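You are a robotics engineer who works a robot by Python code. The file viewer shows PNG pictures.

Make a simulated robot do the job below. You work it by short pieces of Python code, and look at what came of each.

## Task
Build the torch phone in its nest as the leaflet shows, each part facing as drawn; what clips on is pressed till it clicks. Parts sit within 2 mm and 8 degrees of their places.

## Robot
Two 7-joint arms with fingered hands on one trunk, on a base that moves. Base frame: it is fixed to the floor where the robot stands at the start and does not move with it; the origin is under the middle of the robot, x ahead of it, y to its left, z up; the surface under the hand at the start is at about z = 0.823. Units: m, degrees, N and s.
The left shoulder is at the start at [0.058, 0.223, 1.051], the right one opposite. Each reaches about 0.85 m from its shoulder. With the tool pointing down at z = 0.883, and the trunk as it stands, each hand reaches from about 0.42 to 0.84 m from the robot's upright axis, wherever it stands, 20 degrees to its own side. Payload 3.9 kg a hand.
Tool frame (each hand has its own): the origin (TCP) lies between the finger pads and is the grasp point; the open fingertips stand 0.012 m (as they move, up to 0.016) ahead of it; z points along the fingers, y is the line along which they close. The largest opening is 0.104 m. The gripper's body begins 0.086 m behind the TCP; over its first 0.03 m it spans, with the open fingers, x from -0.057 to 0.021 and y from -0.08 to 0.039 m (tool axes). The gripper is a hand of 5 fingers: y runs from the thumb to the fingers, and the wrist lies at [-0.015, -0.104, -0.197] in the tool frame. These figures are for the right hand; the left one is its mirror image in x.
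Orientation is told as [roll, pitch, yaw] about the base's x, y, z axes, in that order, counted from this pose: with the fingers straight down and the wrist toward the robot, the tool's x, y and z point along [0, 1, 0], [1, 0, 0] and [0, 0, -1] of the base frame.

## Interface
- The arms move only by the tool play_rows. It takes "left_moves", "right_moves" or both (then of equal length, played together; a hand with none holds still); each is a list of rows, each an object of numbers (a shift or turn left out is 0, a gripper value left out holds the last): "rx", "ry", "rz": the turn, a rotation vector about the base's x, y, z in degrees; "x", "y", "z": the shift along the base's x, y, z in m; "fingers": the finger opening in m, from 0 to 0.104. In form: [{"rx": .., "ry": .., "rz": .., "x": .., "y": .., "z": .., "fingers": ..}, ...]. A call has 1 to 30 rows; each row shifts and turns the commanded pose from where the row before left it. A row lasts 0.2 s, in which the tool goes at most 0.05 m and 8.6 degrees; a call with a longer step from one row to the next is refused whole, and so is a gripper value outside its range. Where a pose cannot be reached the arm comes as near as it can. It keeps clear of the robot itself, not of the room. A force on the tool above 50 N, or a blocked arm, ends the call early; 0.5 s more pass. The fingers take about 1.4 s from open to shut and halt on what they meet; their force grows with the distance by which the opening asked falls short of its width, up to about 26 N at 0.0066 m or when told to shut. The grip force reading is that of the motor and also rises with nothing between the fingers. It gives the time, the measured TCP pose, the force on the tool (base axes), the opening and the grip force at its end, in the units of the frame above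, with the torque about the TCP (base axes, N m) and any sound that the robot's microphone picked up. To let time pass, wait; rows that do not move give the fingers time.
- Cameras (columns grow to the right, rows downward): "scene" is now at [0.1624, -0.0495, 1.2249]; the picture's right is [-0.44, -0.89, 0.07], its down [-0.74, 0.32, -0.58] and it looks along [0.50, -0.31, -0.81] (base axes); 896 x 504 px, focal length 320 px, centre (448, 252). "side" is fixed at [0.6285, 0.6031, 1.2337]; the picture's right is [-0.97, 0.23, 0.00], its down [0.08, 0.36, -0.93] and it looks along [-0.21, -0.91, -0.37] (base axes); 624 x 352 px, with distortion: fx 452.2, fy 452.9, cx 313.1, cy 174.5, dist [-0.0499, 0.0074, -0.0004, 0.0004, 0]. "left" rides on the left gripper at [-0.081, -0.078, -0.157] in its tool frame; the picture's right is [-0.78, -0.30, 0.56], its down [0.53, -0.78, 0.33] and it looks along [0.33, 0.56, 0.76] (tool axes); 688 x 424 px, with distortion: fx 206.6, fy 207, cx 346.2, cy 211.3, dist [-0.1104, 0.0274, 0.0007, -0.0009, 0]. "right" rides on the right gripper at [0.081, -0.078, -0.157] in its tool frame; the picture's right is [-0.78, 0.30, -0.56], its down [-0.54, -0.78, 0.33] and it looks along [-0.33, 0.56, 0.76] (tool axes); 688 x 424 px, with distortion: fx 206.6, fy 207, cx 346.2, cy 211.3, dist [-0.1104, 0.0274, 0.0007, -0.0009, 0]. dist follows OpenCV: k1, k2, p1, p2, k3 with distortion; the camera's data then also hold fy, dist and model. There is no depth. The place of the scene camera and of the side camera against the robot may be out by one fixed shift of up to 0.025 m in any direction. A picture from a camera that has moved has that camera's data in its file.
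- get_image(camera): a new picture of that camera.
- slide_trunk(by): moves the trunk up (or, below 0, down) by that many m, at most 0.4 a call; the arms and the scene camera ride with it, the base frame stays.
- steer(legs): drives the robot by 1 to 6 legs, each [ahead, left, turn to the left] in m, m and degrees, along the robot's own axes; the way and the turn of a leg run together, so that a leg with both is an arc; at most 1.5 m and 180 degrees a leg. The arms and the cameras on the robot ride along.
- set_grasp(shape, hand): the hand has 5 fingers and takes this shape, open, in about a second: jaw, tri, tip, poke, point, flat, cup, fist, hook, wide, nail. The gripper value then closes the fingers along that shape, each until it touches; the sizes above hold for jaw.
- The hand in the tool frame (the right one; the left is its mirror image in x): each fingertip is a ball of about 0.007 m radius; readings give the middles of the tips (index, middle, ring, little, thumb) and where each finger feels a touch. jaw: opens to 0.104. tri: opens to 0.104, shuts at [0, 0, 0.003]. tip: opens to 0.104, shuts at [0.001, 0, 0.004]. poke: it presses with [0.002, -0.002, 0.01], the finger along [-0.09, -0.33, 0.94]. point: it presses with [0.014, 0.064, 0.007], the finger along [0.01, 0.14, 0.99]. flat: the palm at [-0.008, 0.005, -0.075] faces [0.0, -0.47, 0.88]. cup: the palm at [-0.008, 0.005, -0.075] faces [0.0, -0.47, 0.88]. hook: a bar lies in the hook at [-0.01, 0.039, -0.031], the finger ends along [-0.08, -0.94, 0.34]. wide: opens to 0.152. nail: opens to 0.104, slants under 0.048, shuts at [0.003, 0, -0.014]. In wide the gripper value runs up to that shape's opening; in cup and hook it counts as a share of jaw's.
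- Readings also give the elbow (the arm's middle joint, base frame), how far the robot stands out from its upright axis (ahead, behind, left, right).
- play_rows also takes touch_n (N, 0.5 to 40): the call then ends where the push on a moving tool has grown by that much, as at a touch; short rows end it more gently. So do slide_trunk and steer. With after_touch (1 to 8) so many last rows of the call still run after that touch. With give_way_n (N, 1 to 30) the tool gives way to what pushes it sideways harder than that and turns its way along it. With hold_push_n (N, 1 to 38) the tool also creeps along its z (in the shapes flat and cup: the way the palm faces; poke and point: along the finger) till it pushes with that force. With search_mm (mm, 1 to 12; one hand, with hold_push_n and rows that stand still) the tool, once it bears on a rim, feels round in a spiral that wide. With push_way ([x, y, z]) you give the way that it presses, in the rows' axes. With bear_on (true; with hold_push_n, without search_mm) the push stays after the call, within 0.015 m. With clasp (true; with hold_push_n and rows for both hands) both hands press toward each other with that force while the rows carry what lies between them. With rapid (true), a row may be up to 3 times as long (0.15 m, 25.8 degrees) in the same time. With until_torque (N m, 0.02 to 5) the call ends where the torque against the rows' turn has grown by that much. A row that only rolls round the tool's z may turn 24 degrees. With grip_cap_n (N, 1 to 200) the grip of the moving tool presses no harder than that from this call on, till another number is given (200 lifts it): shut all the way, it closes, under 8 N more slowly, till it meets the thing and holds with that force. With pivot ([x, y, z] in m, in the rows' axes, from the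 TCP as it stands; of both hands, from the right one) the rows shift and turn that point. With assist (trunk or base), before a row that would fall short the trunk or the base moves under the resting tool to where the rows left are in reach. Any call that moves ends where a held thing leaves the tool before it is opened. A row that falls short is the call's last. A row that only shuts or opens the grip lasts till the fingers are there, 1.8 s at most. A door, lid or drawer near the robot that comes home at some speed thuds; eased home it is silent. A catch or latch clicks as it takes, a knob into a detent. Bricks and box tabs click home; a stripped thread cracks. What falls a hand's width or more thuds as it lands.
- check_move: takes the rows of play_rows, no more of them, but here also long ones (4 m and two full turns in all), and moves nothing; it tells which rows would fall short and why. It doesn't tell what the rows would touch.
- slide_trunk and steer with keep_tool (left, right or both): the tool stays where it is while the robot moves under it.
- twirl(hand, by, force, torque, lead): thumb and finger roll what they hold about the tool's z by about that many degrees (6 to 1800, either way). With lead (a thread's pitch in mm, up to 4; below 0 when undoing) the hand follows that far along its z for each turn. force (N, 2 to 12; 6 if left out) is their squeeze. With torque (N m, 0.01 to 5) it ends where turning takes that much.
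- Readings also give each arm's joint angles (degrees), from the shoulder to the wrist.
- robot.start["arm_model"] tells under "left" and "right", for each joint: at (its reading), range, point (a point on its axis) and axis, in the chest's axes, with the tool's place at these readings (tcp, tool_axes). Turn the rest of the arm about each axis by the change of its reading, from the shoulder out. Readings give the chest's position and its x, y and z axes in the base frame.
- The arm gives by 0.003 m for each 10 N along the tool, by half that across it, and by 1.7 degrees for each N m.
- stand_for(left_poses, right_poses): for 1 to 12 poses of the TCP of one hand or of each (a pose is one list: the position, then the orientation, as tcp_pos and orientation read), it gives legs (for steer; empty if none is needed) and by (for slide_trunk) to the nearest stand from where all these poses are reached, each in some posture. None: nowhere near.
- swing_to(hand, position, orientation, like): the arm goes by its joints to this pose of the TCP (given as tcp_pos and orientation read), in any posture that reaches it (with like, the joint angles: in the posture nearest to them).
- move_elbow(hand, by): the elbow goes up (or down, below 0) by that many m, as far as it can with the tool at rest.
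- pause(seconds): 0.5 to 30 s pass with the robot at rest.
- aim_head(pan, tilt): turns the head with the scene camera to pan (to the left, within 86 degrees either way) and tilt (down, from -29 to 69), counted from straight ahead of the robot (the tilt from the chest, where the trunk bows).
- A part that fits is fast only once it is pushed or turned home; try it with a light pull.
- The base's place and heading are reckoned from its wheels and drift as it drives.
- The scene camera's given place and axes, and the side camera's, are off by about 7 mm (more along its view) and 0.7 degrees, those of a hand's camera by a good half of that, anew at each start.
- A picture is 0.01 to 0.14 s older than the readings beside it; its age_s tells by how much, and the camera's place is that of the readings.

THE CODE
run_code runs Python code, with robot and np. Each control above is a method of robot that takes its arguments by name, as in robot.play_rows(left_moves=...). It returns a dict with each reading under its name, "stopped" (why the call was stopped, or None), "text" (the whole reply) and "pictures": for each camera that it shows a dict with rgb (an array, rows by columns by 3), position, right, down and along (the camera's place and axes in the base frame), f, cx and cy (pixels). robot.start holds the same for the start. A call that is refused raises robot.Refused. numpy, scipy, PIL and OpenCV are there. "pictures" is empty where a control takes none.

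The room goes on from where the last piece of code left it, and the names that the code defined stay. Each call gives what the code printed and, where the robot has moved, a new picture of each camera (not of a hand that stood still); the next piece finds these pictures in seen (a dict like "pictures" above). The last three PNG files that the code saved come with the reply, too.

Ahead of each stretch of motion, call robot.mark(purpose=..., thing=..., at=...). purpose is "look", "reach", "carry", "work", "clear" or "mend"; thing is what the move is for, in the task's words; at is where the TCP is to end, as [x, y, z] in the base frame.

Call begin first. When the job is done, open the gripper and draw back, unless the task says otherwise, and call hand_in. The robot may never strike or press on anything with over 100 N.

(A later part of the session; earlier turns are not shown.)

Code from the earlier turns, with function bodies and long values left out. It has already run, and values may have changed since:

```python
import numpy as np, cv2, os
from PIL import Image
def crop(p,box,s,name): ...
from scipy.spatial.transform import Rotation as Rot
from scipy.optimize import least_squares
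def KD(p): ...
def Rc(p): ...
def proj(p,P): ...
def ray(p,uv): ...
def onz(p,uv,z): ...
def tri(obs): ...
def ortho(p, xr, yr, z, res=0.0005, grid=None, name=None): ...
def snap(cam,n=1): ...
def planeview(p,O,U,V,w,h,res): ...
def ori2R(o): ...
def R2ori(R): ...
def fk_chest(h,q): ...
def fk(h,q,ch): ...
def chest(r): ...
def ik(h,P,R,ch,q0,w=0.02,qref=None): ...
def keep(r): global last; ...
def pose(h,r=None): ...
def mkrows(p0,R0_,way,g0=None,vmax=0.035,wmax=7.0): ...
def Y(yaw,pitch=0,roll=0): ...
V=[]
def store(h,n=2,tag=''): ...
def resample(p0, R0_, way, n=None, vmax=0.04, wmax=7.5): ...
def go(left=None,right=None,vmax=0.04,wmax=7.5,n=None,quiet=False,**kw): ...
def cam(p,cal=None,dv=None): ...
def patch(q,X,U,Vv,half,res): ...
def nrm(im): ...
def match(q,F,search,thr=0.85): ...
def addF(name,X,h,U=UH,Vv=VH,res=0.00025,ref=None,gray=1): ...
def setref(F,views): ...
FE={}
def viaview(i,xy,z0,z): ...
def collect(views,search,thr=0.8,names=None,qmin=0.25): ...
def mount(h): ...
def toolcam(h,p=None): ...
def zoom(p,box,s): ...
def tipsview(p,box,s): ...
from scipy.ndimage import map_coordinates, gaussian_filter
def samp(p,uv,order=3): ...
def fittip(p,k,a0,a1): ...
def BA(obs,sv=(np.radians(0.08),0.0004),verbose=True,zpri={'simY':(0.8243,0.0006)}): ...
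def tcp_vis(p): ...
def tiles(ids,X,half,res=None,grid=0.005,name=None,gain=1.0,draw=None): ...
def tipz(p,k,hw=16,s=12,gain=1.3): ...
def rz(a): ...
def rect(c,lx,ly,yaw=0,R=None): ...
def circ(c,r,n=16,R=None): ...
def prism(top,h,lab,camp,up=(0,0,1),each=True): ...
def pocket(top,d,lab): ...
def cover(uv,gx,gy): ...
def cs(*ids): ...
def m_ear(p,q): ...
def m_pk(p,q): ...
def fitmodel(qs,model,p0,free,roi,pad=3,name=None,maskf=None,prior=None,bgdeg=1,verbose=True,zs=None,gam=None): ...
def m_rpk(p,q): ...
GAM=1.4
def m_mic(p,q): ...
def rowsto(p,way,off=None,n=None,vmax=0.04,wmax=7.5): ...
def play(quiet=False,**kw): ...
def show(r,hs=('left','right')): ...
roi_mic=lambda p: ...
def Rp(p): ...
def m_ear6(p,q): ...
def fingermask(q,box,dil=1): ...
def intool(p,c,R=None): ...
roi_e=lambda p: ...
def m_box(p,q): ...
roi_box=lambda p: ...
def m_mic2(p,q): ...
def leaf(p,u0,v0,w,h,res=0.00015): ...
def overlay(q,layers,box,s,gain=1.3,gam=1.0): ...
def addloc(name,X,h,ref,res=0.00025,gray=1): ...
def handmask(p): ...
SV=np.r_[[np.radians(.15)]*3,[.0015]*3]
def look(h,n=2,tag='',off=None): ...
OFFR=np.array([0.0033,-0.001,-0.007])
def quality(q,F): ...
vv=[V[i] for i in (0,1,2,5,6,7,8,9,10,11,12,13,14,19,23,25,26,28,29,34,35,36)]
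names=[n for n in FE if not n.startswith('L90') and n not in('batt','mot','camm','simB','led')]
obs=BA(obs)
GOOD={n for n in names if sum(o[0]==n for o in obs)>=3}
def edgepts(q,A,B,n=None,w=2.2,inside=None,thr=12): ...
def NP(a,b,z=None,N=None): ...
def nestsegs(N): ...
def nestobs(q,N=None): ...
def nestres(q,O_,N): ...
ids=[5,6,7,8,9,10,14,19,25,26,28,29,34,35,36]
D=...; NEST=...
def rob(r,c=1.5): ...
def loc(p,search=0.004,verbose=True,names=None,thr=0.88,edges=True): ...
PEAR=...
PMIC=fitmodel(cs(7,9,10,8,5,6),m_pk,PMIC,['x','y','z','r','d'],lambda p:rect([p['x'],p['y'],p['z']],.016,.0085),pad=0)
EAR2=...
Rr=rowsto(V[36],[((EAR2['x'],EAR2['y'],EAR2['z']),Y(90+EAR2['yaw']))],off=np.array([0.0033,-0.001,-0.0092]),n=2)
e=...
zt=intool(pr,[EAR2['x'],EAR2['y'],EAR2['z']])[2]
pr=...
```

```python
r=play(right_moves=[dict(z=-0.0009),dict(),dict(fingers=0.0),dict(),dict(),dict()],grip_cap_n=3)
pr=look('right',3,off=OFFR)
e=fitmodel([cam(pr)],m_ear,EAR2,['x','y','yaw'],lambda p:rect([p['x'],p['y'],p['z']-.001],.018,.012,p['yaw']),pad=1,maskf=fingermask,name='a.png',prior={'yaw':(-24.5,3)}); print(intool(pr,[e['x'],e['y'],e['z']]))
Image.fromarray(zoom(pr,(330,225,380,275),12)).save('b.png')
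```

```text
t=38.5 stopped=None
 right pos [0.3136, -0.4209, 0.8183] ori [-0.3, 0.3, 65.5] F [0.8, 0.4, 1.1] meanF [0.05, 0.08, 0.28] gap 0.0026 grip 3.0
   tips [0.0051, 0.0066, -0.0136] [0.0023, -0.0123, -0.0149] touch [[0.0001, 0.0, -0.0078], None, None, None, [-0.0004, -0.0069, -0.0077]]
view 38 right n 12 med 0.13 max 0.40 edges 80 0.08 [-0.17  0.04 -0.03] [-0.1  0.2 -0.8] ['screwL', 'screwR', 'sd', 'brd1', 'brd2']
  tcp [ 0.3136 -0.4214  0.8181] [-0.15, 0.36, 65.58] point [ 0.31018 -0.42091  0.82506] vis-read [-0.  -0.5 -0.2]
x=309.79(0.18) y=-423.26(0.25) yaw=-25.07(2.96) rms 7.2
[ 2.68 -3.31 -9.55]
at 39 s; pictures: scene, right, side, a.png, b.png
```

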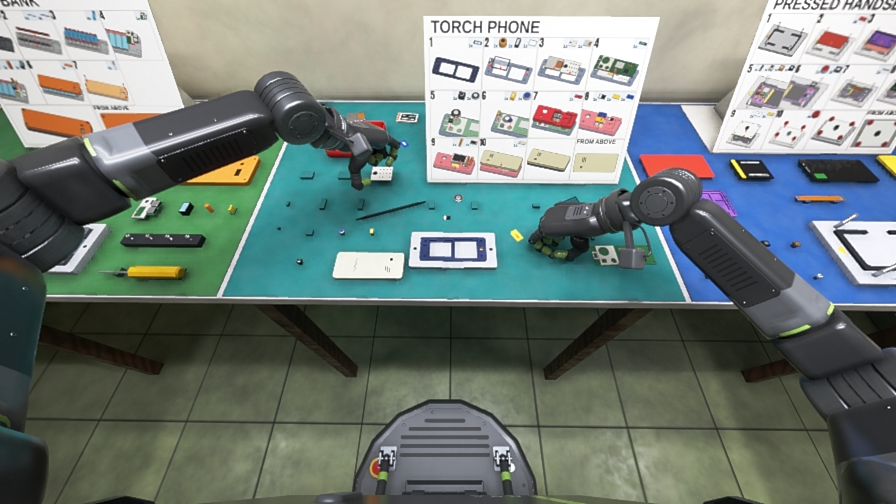

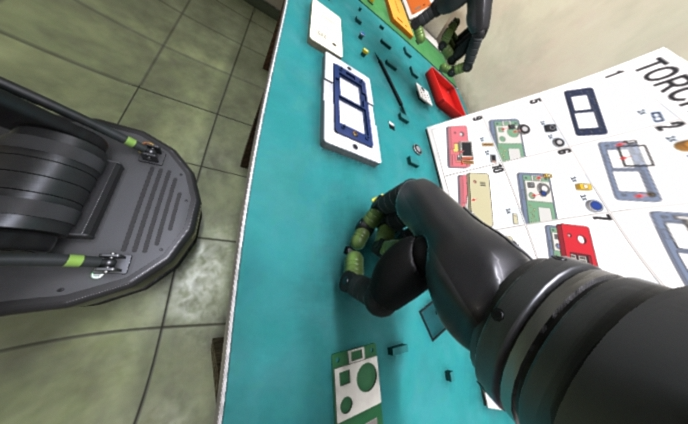

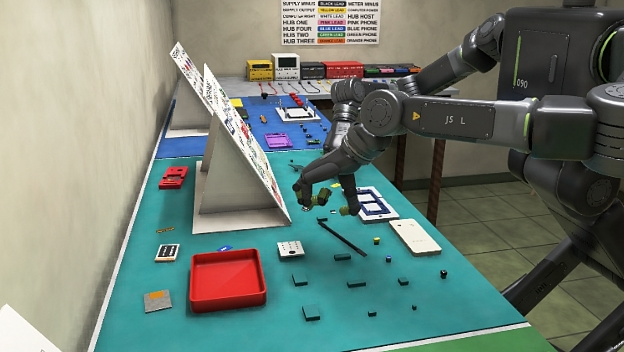

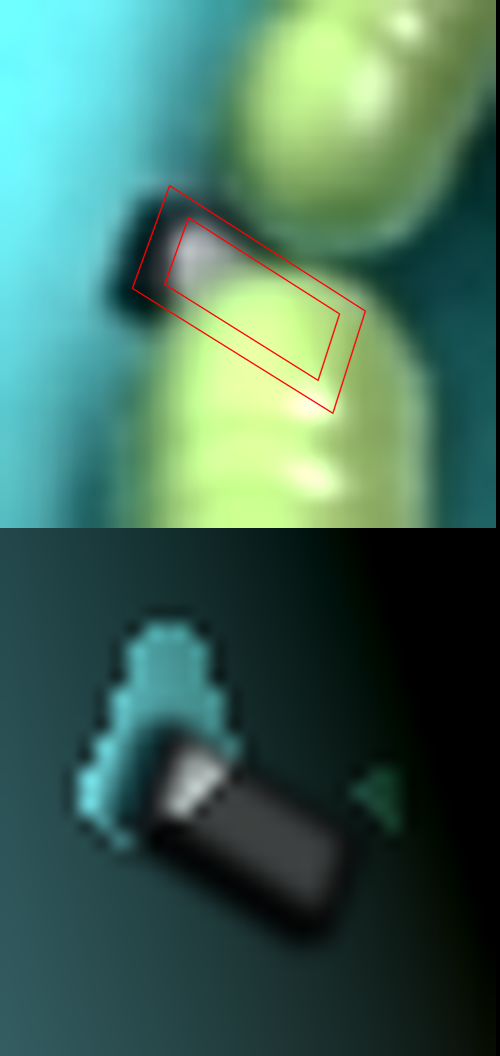

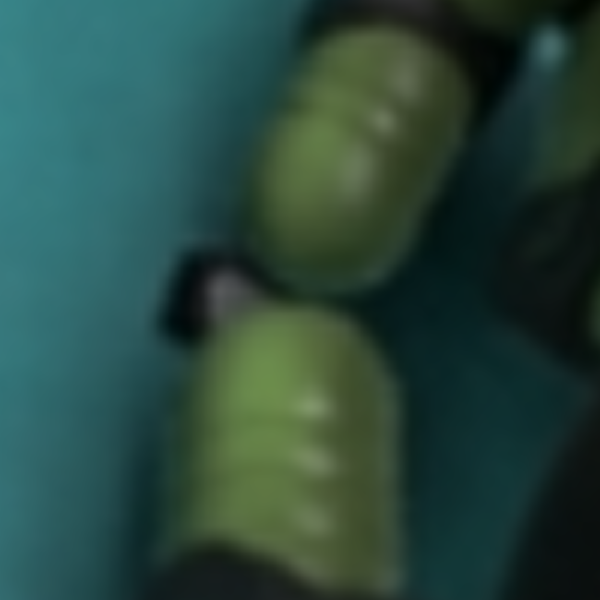

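```python
robot.mark(purpose='carry',thing='earpiece',at=[0.320,-0.178,0.829])
OE=np.array([0.0028,-0.0034,-0.0095])
t,R=tcp_vis(V[38]); c=t+R@OE
Rr=[dict(z=0.006),dict(z=0.012)]
rest=resample(t+[0,0,0.018],R,[(np.array(p_)-R_@OE,R_) for p_,R_ in [((c[0],c[1]+0.03,0.862),Y(68)),((PEAR['x'],PEAR['y']-0.03,0.858),Y(89.7)),((PEAR['x'],PEAR['y'],0.8445),Y(89.7))]],n=9)
r=play(right_moves=Rr+rest)
pr=look('right',3,off=OE); ps=look('scene',3)
t,R=tcp_vis(pr); c=t+R@OE
e0=dict(EAR2,x=c[0],y=c[1],z=c[2],yaw=R2ori(R)[2]-90.1,tiltx=0.,tilty=0.)
e=fitmodel([cam(pr)],m_ear6,e0,['x','y','yaw'],lambda p:rect([p['x'],p['y'],p['z']-.001],.018,.012,p['yaw']),pad=1,maskf=fingermask,name='a.png',prior={'yaw':(e0['yaw'],3)}); print(intool(pr,[e['x'],e['y'],e['z']]))
cc=proj(cam(ps),c)
Image.fromarray(np.hstack([zoom(V[38],(330,225,380,275),11),zoom(pr,(330,225,380,275),11),overlay(cam(ps),m_ear6(e0,cam(ps)),(cc[0]-20,cc[1]-20,cc[0]+20.01,cc[1]+20.01),13.75)[:550]])).save('b.png')
```

```text
t=41.4 stopped=None
 right pos [0.318, -0.1751, 0.8355] ori [0.0, 0.1, 89.6] F [0.3, 0.2, -0.1] meanF None gap 0.0025 grip 3.4
   tips [0.0051, 0.0066, -0.0136] [0.0023, -0.0123, -0.0149] touch [[0.0006, -0.0001, -0.0072], None, None, None, [-0.0006, -0.007, -0.0085]]
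view 39 right n 3 med 0.04 max 0.09 edges 40 0.11 [-0.08  0.03  0.07] [-0.   0.2  0.1] ['covhole', 'covgrill', 'spk']
  tcp [ 0.3192 -0.1768  0.8349] [0.0, 0.18, 89.71] point [ 0.31642 -0.18013  0.84442] vis-read [ 1.2 -1.7 -0.6]
view 40 scene n 18 med 0.07 max 0.33 edges 61 0.12 [-0.01  0.01 -0.  ] [0.  0.3 0.1] ['screwR', 'covhole', 'simY', 'spudL']
x=316.60(0.25) y=-180.20(0.49) yaw=0.43(5.85) rms 11.7
[ 2.61 -3.46 -9.5 ]
at 41 s; pictures: scene, right, side, a.png, b.png
```

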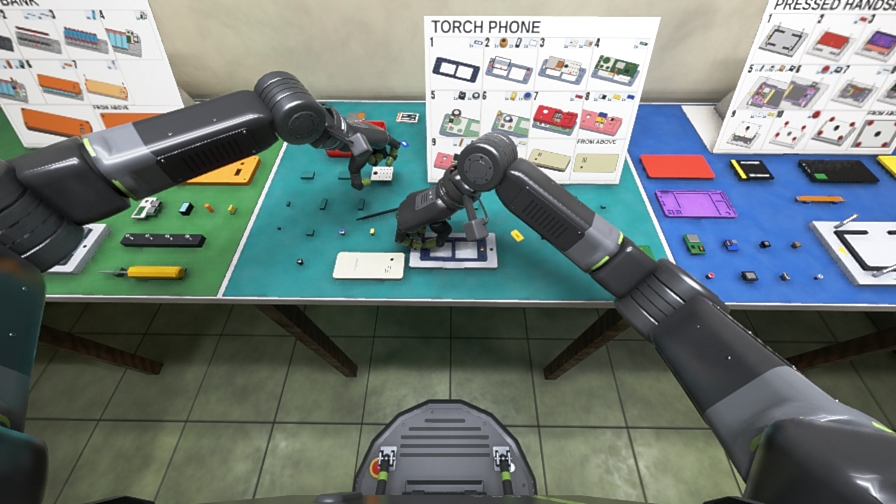

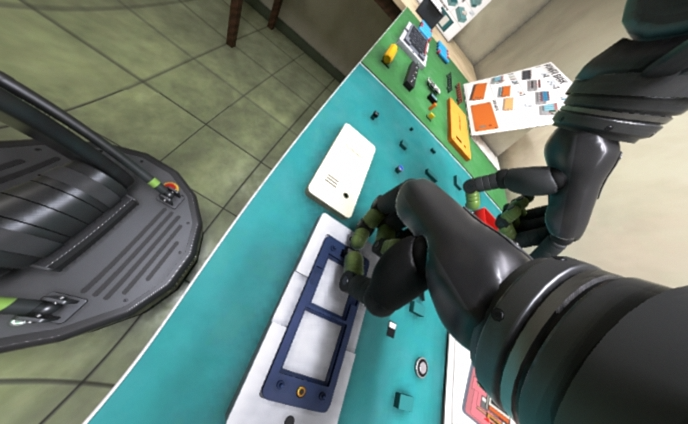

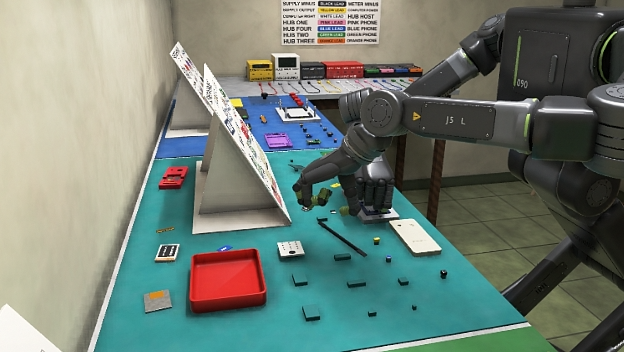

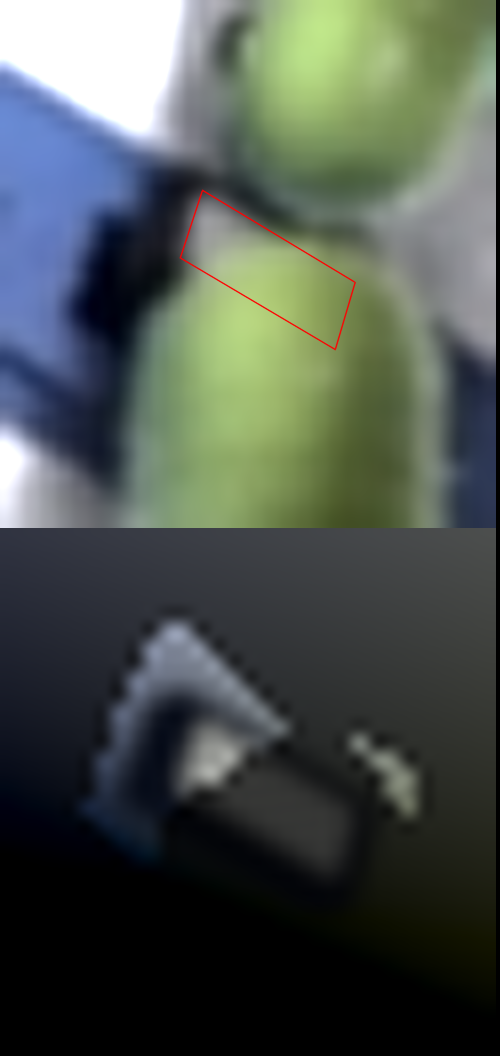

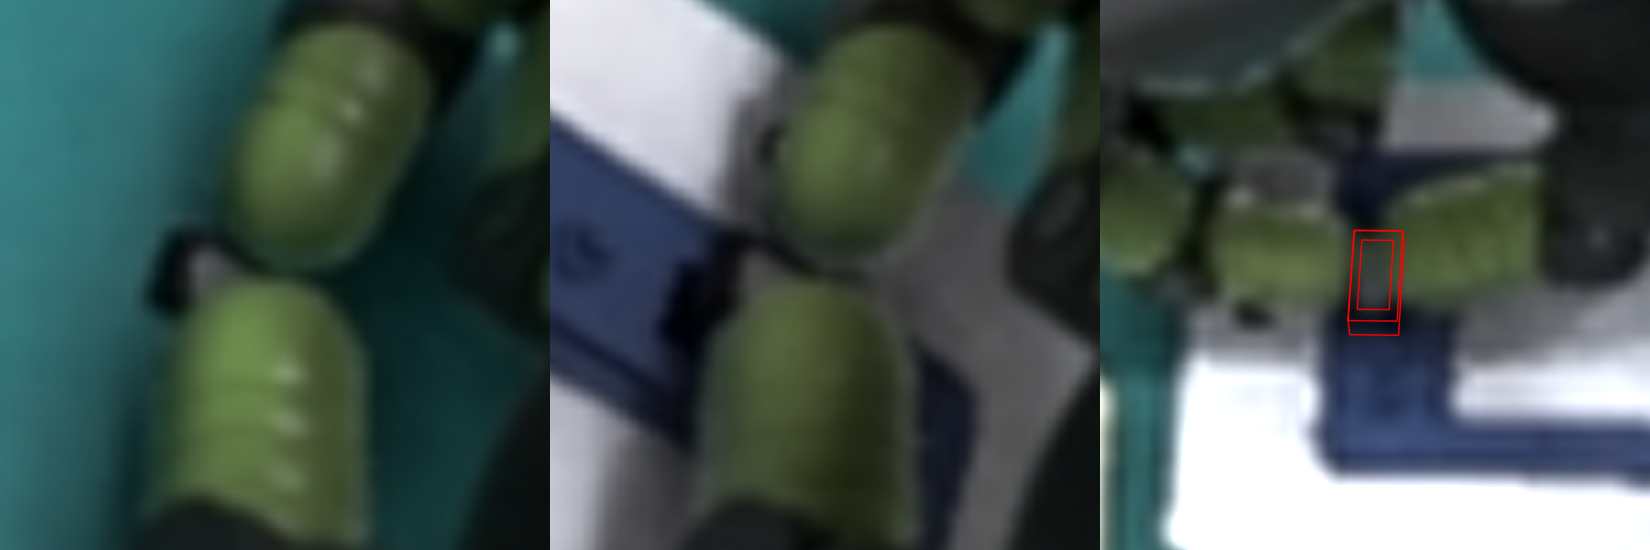

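```python
def orthod(q,xr,yr,z,res,polys=(),gain=1.6,grid=0.01,name=None,gam=1.0):
    im=np.clip(255*(ortho(q,xr,yr,z,res)/255.)**gam*gain,0,255).astype(np.uint8).copy()
    if grid:
        for x in np.arange(np.ceil(xr[0]/grid)*grid,xr[1],grid):
            r_=int(round((xr[1]-x)/res))
            if 0<=r_<im.shape[0]: im[r_,::6]=(255,255,0); cv2.putText(im,'%.3f'%x,(2,r_-2),0,0.4,(255,128,0),1)
        for y in np.arange(np.ceil(yr[0]/grid)*grid,yr[1],grid):
            c_=int(round((yr[1]-y)/res))
            if 0<=c_<im.shape[1]: im[::6,c_]=(255,255,0); cv2.putText(im,'%.3f'%y,(c_+2,12),0,0.4,(255,128,0),1)
    for pl_ in polys:
        W=onz(q,proj(q,np.array(pl_,float)),z); u=np.c_[(yr[1]-W[:,1])/res,(xr[1]-W[:,0])/res]
        cv2.polylines(im,[np.round(u*16).astype(np.int32)],True,(255,0,0),1,cv2.LINE_AA,4)
    if name: Image.fromarray(im).save(name)
    return im
ZF=0.8358
FC=np.array([(PEAR['x']+PMIC['x'])/2,(PEAR['y']+PMIC['y'])/2,ZF]); print(FC)
polys=[rect(FC,.0525,.1245,-.45),circ([PMIC['x'],PMIC['y'],ZF],.0035),rect([PEAR['x'],PEAR['y'],ZF],PEAR['lx'],PEAR['ly'],-.4),rect(NP(0,0),2*NEST['ha'],2*NEST['hb'],NEST['yaw'])]
for nm,i in (('a.png',39),('b.png',34),('c.png',35)): orthod(cam(V[i]),(0.27,0.365),(-0.325,-0.145),ZF,0.00012,polys,name=nm,gain=1.3,gam=0.8)
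print(np.sqrt(np.diag(V[39]['cov'])))
```

```text
[ 0.31710606 -0.23490287  0.8358    ]
[0.00202933 0.00122655 0.00089401 0.00018683 0.00050684 0.00026881]
at 41 s; pictures: a.png, b.png, c.png
```

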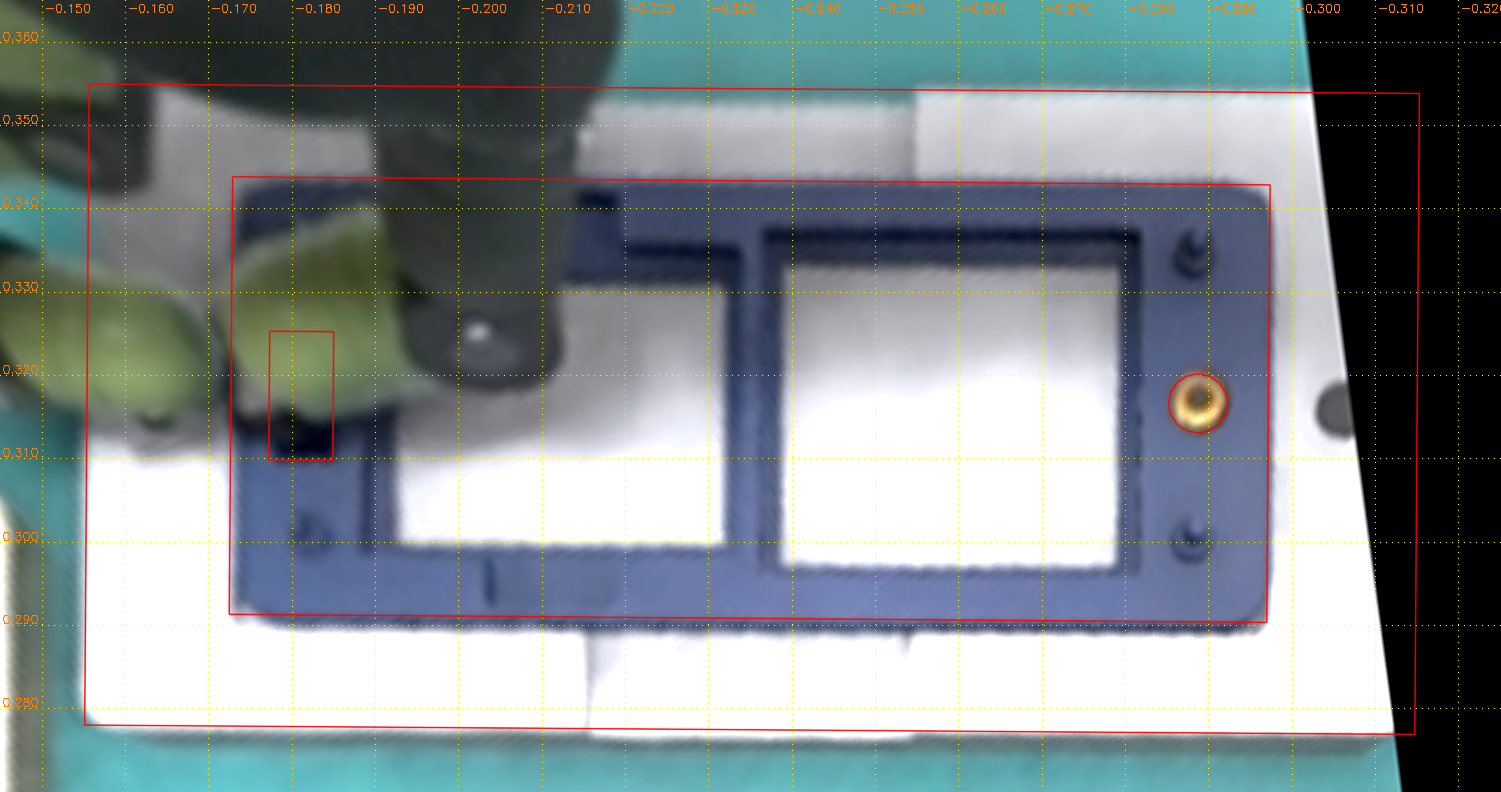

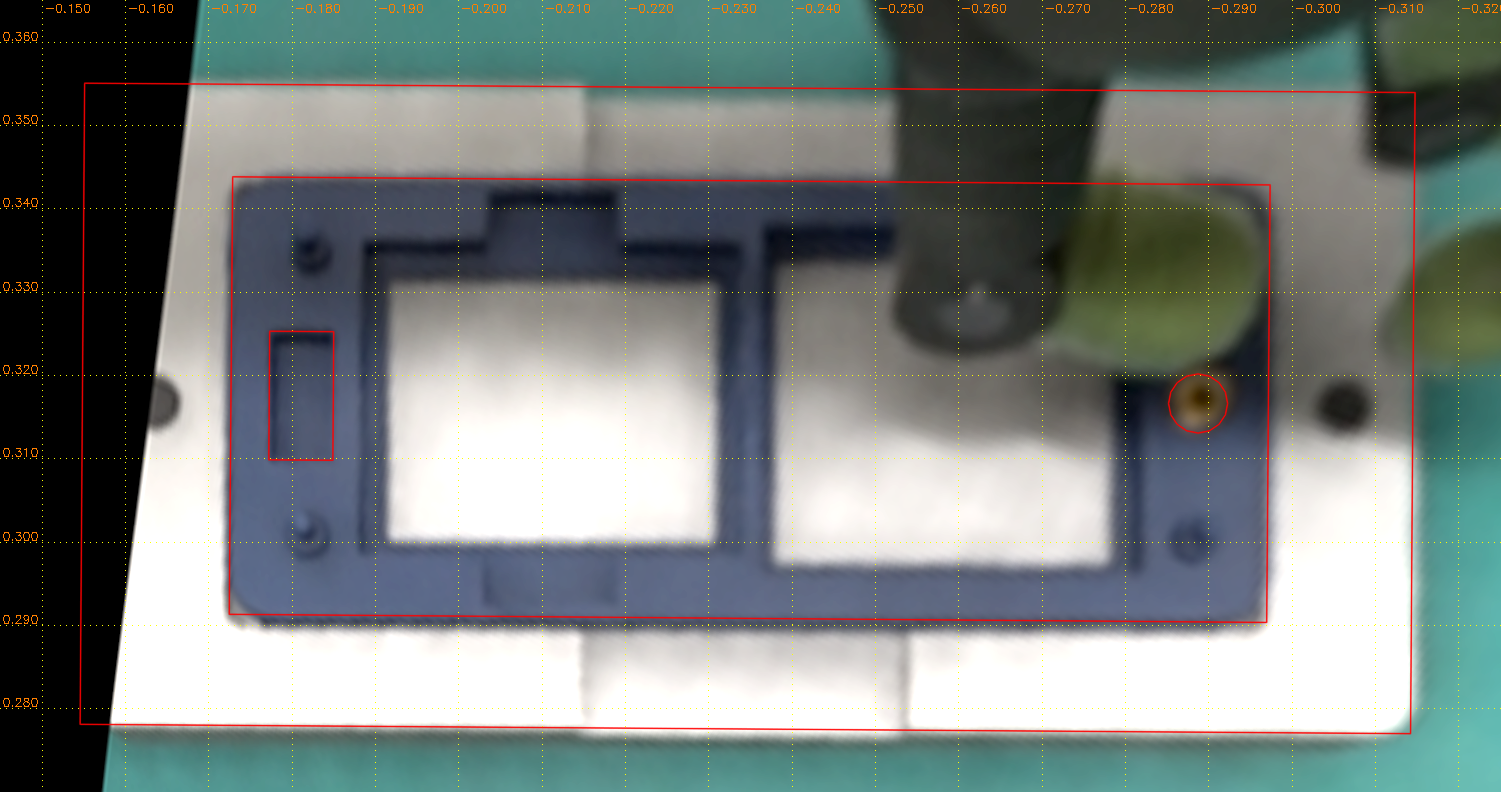

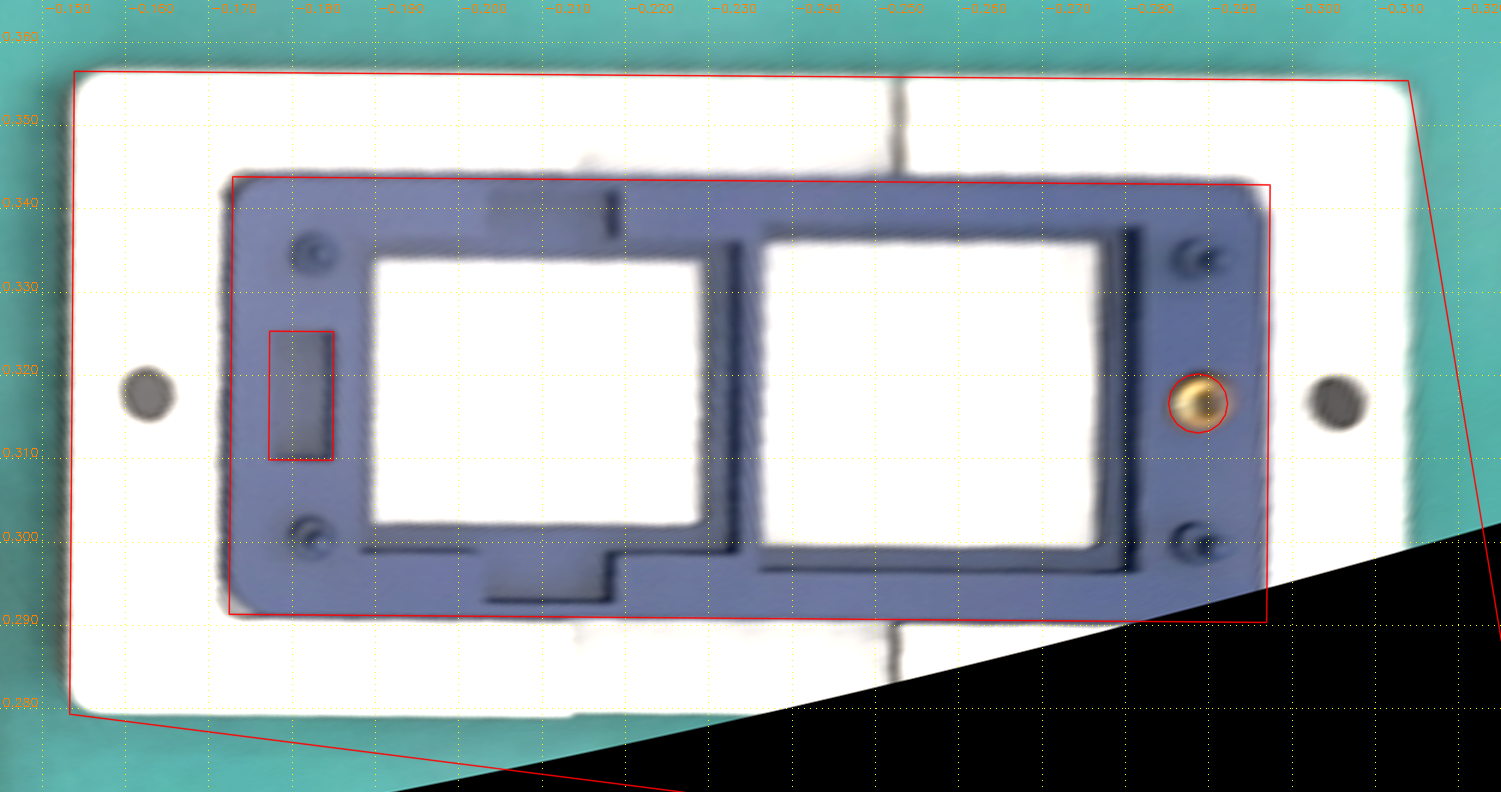

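```python
OE=np.array([0.0027,-0.0034,-0.0095])
def step(p,off,target,dyaw=0,n=2,still=0,**kw):
    h=p['cam']; t,R=tcp_vis(p); d=np.array(target)-(t+R@off); print('step',np.round(d*1e3,2))
    rows=[dict(x=float(d[0]) if i==0 else 0.,y=float(d[1]) if i==0 else 0.,z=float(d[2]/n),rz=float(dyaw) if i==0 else 0.) for i in range(n)]+[dict()]*still
    return play(**{h+'_moves':rows},**kw)
r=step(V[39],OE,(PEAR['x'],PEAR['y'],0.8400))
pr=look('right',2,off=OE)
```

```text
step [ 1.05 -0.96 -4.42]
t=42.0 stopped=None
 right pos [0.3202, -0.1782, 0.8311] ori [0.0, 0.1, 89.6] F [-1.0, -0.2, -0.1] meanF None gap 0.0025 grip 2.6
   tips [0.0051, 0.0066, -0.0136] [0.0023, -0.0123, -0.0149] touch [[0.0, 0.0008, -0.0082], None, None, None, [-0.0011, -0.0064, -0.008]]
view 41 right n 3 med 0.04 max 0.08 edges 41 0.09 [-0.06  0.03  0.07] [-0.3  0.5  0.1] ['covhole', 'covgrill', 'spk']
  tcp [ 0.3204 -0.1788  0.8306] [-0.01, 0.12, 89.66] point [ 0.31767 -0.18214  0.84015] vis-read [ 0.2 -0.6 -0.5]
at 42 s; pictures: scene, right, side
```

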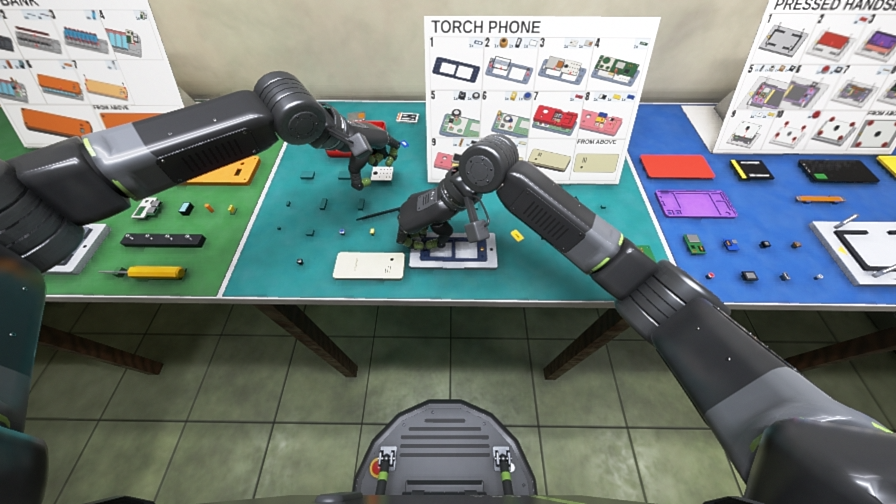

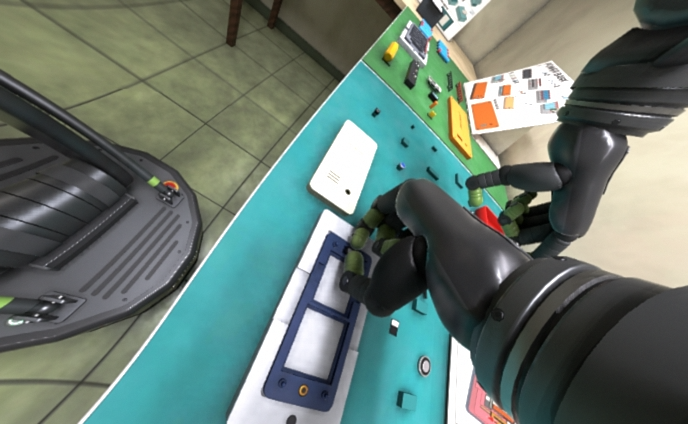

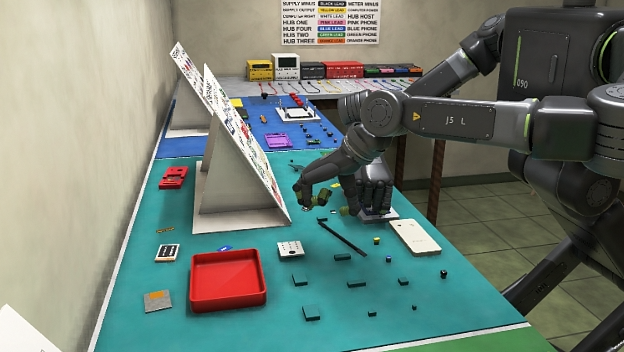

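```python
r=step(V[41],OE,(PEAR['x'],PEAR['y']-0.0002,0.8398),n=1)
pr=look('right',2,off=OE)
```

```text
step [-0.1   0.85 -0.35]
t=42.7 stopped=None
 right pos [0.3215, -0.1765, 0.8307] ori [-0.1, 0.1, 89.6] F [0.2, -0.4, 0.1] meanF None gap 0.0025 grip 3.5
   tips [0.0051, 0.0066, -0.0136] [0.0023, -0.0123, -0.0149] touch [[0.0003, -0.0006, -0.0075], None, None, None, [-0.0011, -0.007, -0.0073]]
view 42 right n 3 med 0.04 max 0.06 edges 40 0.07 [ 0.    0.05 -0.11] [-0.8  0.4 -0. ] ['covhole', 'covgrill', 'spk']
  tcp [ 0.3211 -0.1776  0.8299] [-0.05, 0.16, 89.62] point [ 0.31838 -0.18099  0.83941] vis-read [-0.4 -1.1 -0.8]
at 43 s; pictures: scene, side
```

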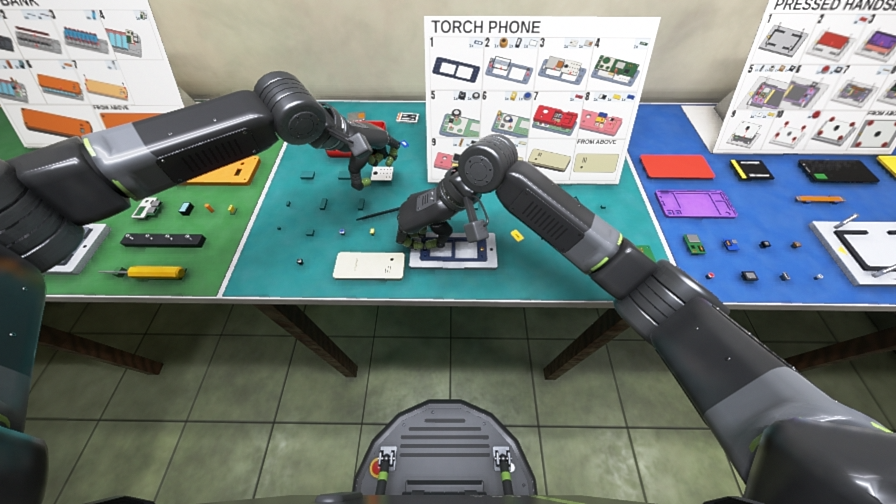

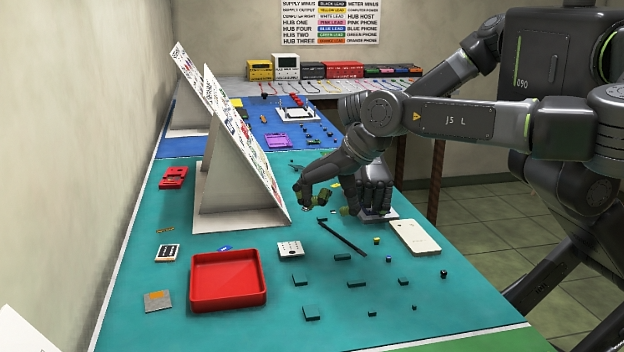

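```python
r=play(right_moves=[dict(x=-0.0006,y=-0.0001),dict(z=-0.0012),dict(),dict()])
pr=look('right',2,off=OE)
Image.fromarray(overlay(cam(pr),[('p',rect([PEAR['x'],PEAR['y'],ZF],PEAR['lx'],PEAR['ly'],-.4),None)],(330,225,380,275),12,1.4,0.7)).save('a.png')
```

```text
t=43.6 stopped=None
 right pos [0.3204, -0.1773, 0.8288] ori [0.0, 0.1, 89.6] F [-0.5, 0.4, -0.1] meanF [0.39, 0.07, 0.35] gap 0.0025 grip 3.3
   tips [0.0051, 0.0066, -0.0136] [0.0023, -0.0123, -0.0149] touch [[-0.0003, 0.0005, -0.0082], None, None, None, [-0.0011, -0.0066, -0.0082]]
view 43 right n 3 med 0.07 max 0.13 edges 39 0.08 [-0.04  0.01  0.03] [-1.1  0.2  0.2] ['covhole', 'covgrill', 'spk']
  tcp [ 0.3196 -0.178   0.8283] [0.01, 0.13, 89.68] point [ 0.31684 -0.1814   0.83778] vis-read [-0.8 -0.7 -0.5]
at 44 s; pictures: scene, side, a.png
```

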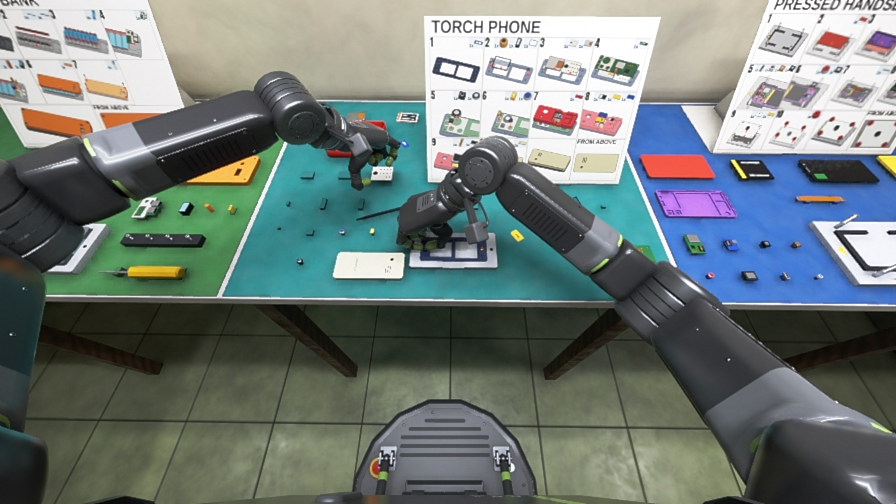

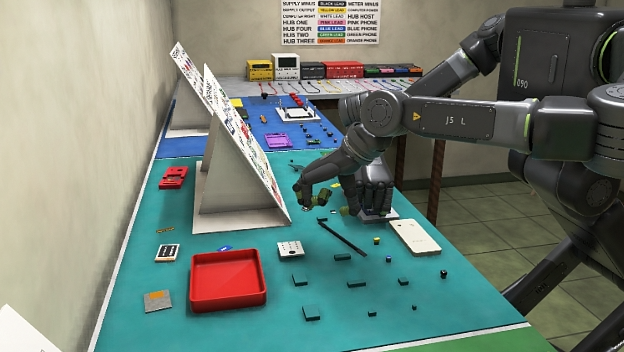

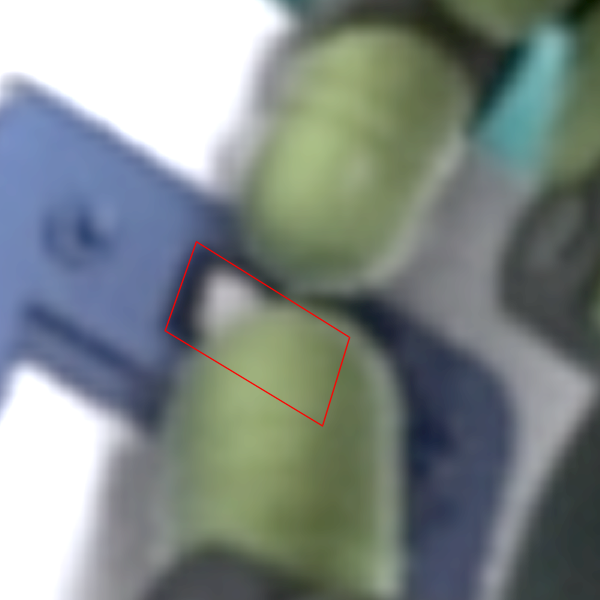

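```python
robot.mark(purpose='clear',thing='earpiece',at=[0.322,-0.21,0.86])
r=play(right_moves=[dict(fingers=0.009,x=0.0003),dict(z=0.004,fingers=0.014),dict(z=0.012),dict(z=0.012,y=-0.02,x=0.004,fingers=0.03)])
pr=look('right',3); pl=look('left',2)
tiles([pr['i'],pl['i'],35],(PEAR['x'],PEAR['y'],ZF),0.015,name='a.png',gain=1.5,draw=[rect([PEAR['x'],PEAR['y'],ZF],PEAR['lx'],PEAR['ly'],-.4)]);
tiles([14,19,26,10,7,5],(0.424,-0.49,0.827),0.04,name='b.png',gain=1.3,grid=0.01);
```

```text
t=45.6 stopped=None
 right pos [0.3248, -0.1967, 0.8576] ori [-0.1, 0.0, 89.6] F [0.1, -0.1, -0.2] meanF None gap 0.03 grip 0.0
   tips [0.0022, 0.0216, -0.0138] [0.0026, -0.0232, -0.0154] touch None
view 44 right n 4 med 0.10 max 0.21 edges 63 0.10 [-0.1   0.08 -0.01] [-1.7 -0.4 -0.7] ['screwR', 'covhole', 'covgrill', 'spk']
  tcp [ 0.3243 -0.198   0.8568] [-0.05, 0.05, 89.64] point [ 0.32134 -0.19793  0.86384] vis-read [-0.5 -1.3 -0.8]
view 45 left n 10 med 0.15 max 0.97 edges 25 0.16 [ 0.   -0.   -0.07] [ 0.6 -0.4  0. ] ['covhole', 'covgrill', 'spk', 'spudL']
  tcp [ 0.4519 -0.0869  0.8868] [-0.24, 0.14, -35.07] point [ 0.45021 -0.08938  0.89382] vis-read [-0.2 -1.6 -0.1]
at 46 s; pictures: scene, right, side, a.png, b.png
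```

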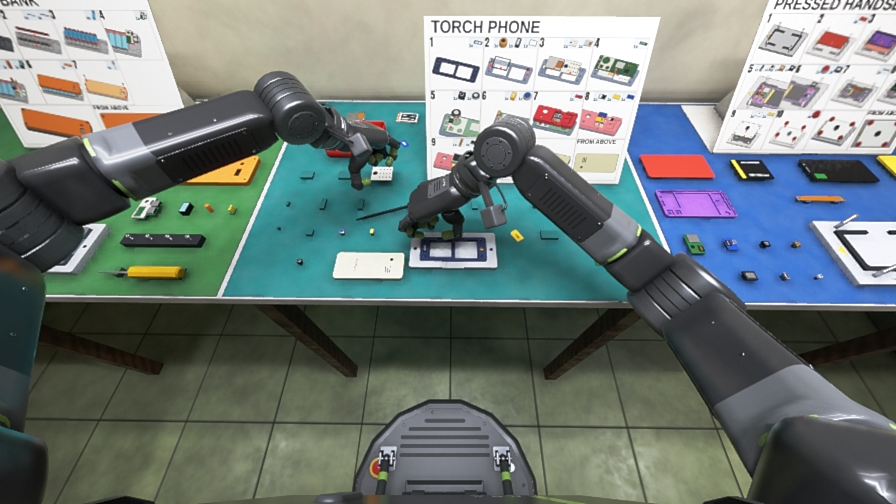

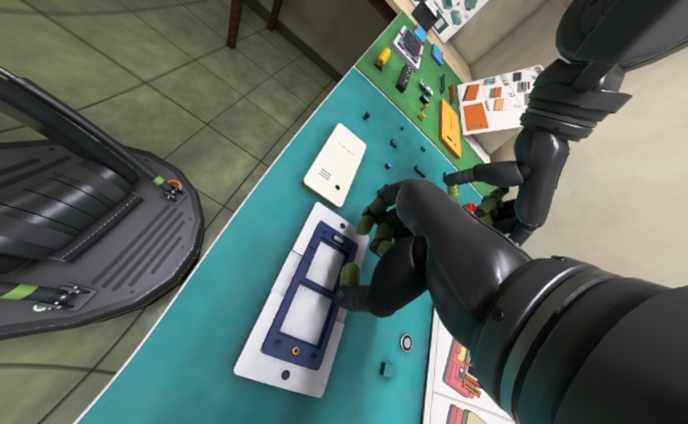

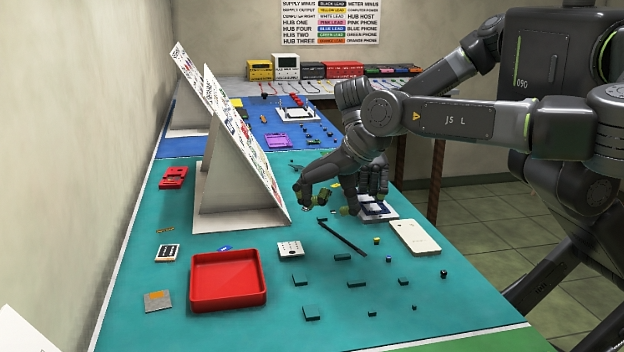

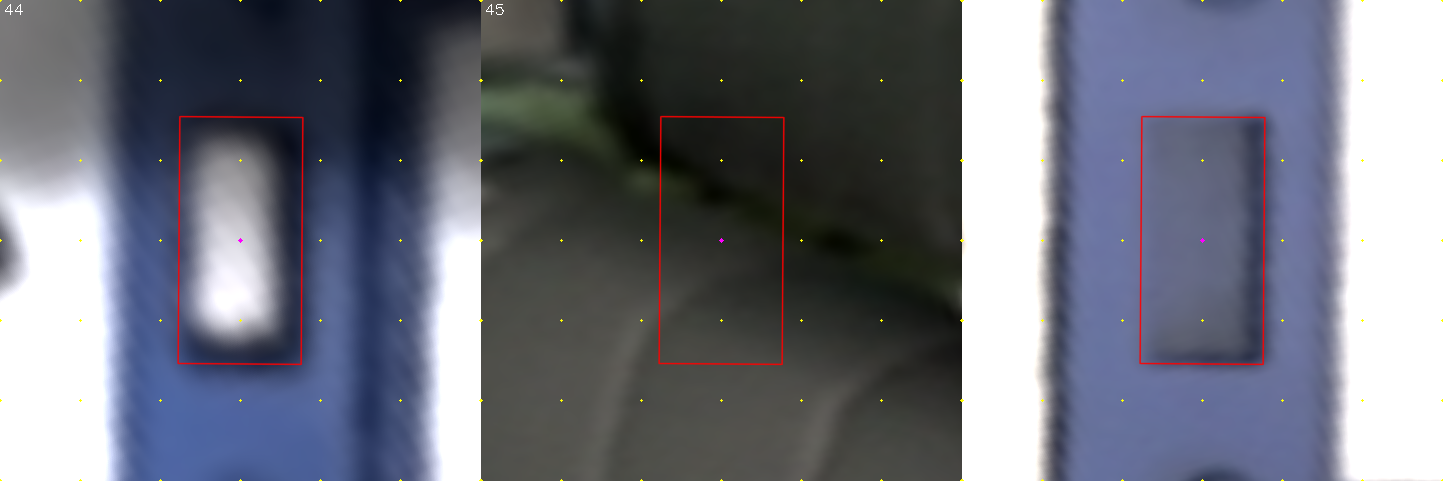

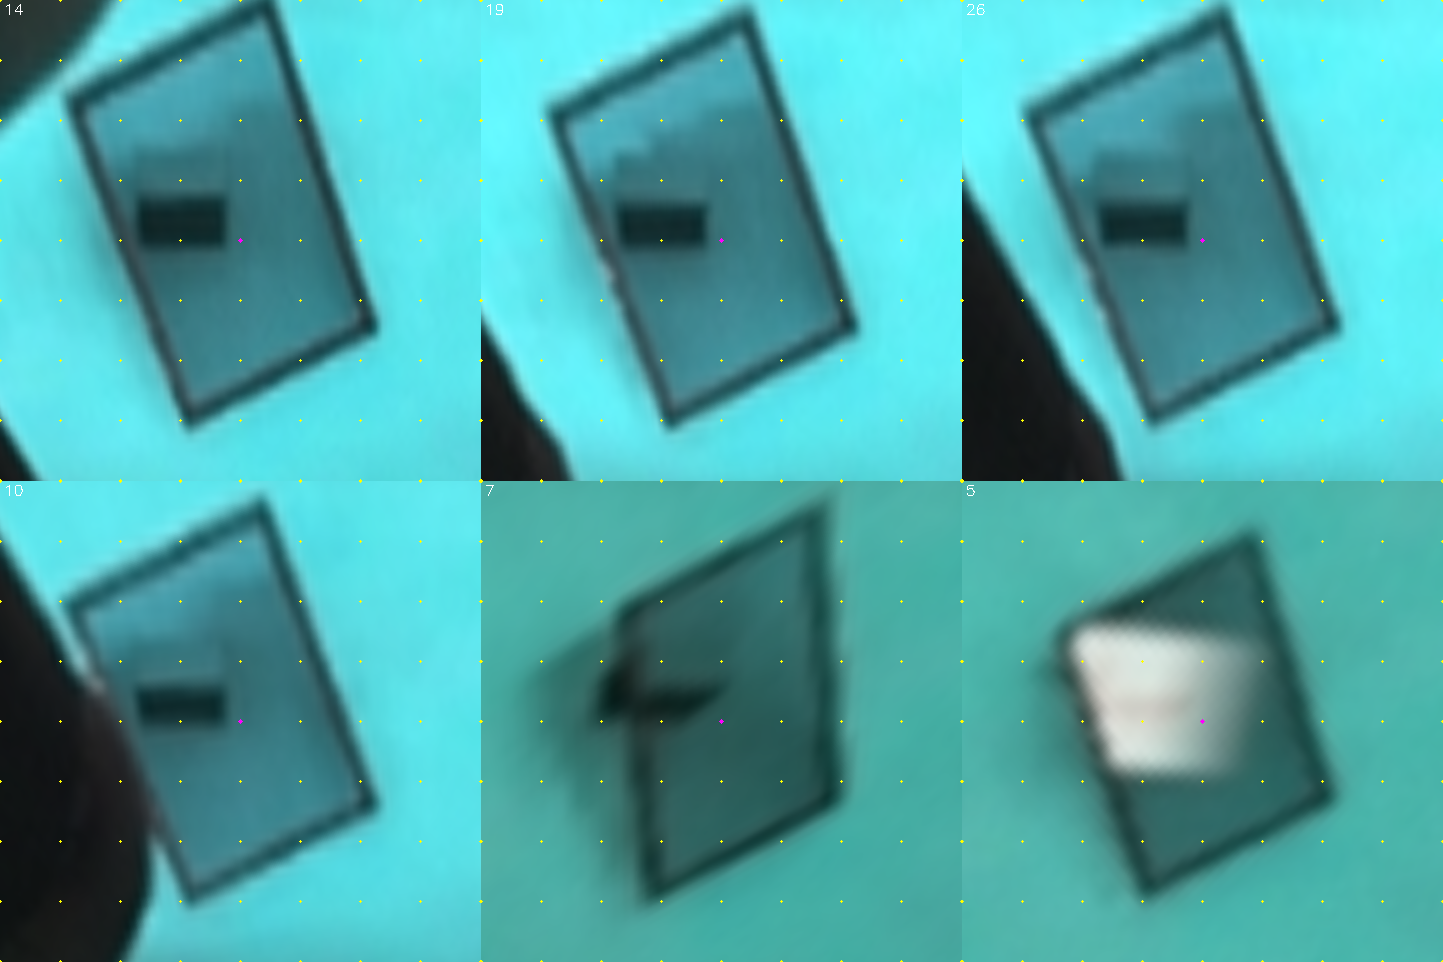

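```python
for i in (14,19,26,10): loc(V[i],verbose=False)
def corner(i,px,py,X=(0.424,-0.49,0.827),half=0.04):
    res=2*half/480; return proj(cam(V[i]),np.array([X[0]+(240-py)*res,X[1]-(px-240)*res,X[2]]))
Cs=[]
for pts in [{14:(66,97),19:(547-481,108),26:(1022-962,108),7:(617-481,608-481),5:(1052-962,628-481)},{19:(750-481,5),26:(1226-962,3),10:(265,494-481),7:(830-481,497-481),5:(1256-962,530-481)},{14:(378,333),19:(858-481,333),26:(1340-962,333),7:(843-481,800-481),5:(1337-962,798-481)},{14:(190,431),19:(669-481,430),26:(1153-962,428),7:(643-481,908-481),5:(1144-962,900-481)}]:
    X,e=tri([(cam(V[i]),corner(i,*u)) for i,u in pts.items()]); Cs.append(X); print(np.round(X,4),np.abs(e).max())
Cs=np.array(Cs); print([np.round(np.linalg.norm(Cs[i]-Cs[(i+1)%4]),4) for i in range(4)])
c=Cs.mean(0); ex=Cs[0]+Cs[1]-Cs[2]-Cs[3]; ey=Cs[0]+Cs[3]-Cs[1]-Cs[2]; ex/=np.linalg.norm(ex); ey-=ex*(ex@ey); ey/=np.linalg.norm(ey)
eu=Rot.from_matrix(np.c_[ex,ey,np.cross(ex,ey)]).as_euler('xyz',degrees=True); print(eu)
def m_lens(p,q):
    c=np.array([p['x'],p['y'],p['z']]); R=Rp(p)
    top=rect(c,p['lx'],p['ly'],R=R)
    return [('bs',np.vstack([top,top-R[:,2]*p['h']]),None),('bs',top,None),('g',rect(c,p['lx']-2*p['w'],p['ly']-2*p['w'],R=R),None)]
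def innermask(p,m=0.005):
    def f(q,box):
        x0,y0,x1,y1=box; gx,gy=np.meshgrid(np.arange(x0,x1,dtype=np.float32),np.arange(y0,y1,dtype=np.float32))
        return (cover(proj(q,rect([p['x'],p['y'],p['z']],p['lx']-2*m,p['ly']-2*m,R=Rp(p))),gx,gy)>.5)|(handmask(q)[y0:y1,x0:x1]>0)
    return f
LENS=dict(x=c[0],y=c[1],z=c[2],tiltx=eu[0],tilty=eu[1],yaw=eu[2],lx=.044,ly=.035,h=.001,w=.0015,blur=1.)
roi_pl=lambda p:rect([p['x'],p['y'],p['z']],p['lx'],p['ly'],R=Rp(p))
LENS=fitmodel(cs(14,19,26,7,12),m_lens,LENS,['x','y','z','tiltx','tilty','yaw','lx','ly','h','w'],roi_pl,pad=3,name='a.png',maskf=innermask(LENS),bgdeg=2)
print(np.round(roi_pl(LENS),4))
```

```text
[ 0.4341 -0.462   0.8362] 0.24
[ 0.4496 -0.4942  0.8373] 0.35
[ 0.4124 -0.5136  0.824 ] 0.43
[ 0.3958 -0.4815  0.8236] 0.23
[np.float64(0.0357), np.float64(0.044), np.float64(0.0361), np.float64(0.0448)]
[ -1.3446975  -16.95955198  27.27635774]
x=422.83(0.16) y=-487.64(0.03) z=830.42(0.14) tiltx=-0.42(0.41) tilty=-16.30(0.47) yaw=27.03(0.26) lx=44.54(0.24) ly=36.50(0.18) h=0.28(0.20) w=2.20(0.13) rms 12.4
[[ 0.4336 -0.4617  0.8365]
 [ 0.3955 -0.4811  0.824 ]
 [ 0.412  -0.5136  0.8243]
 [ 0.4501 -0.4942  0.8368]]
at 46 s; pictures: a.png
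```

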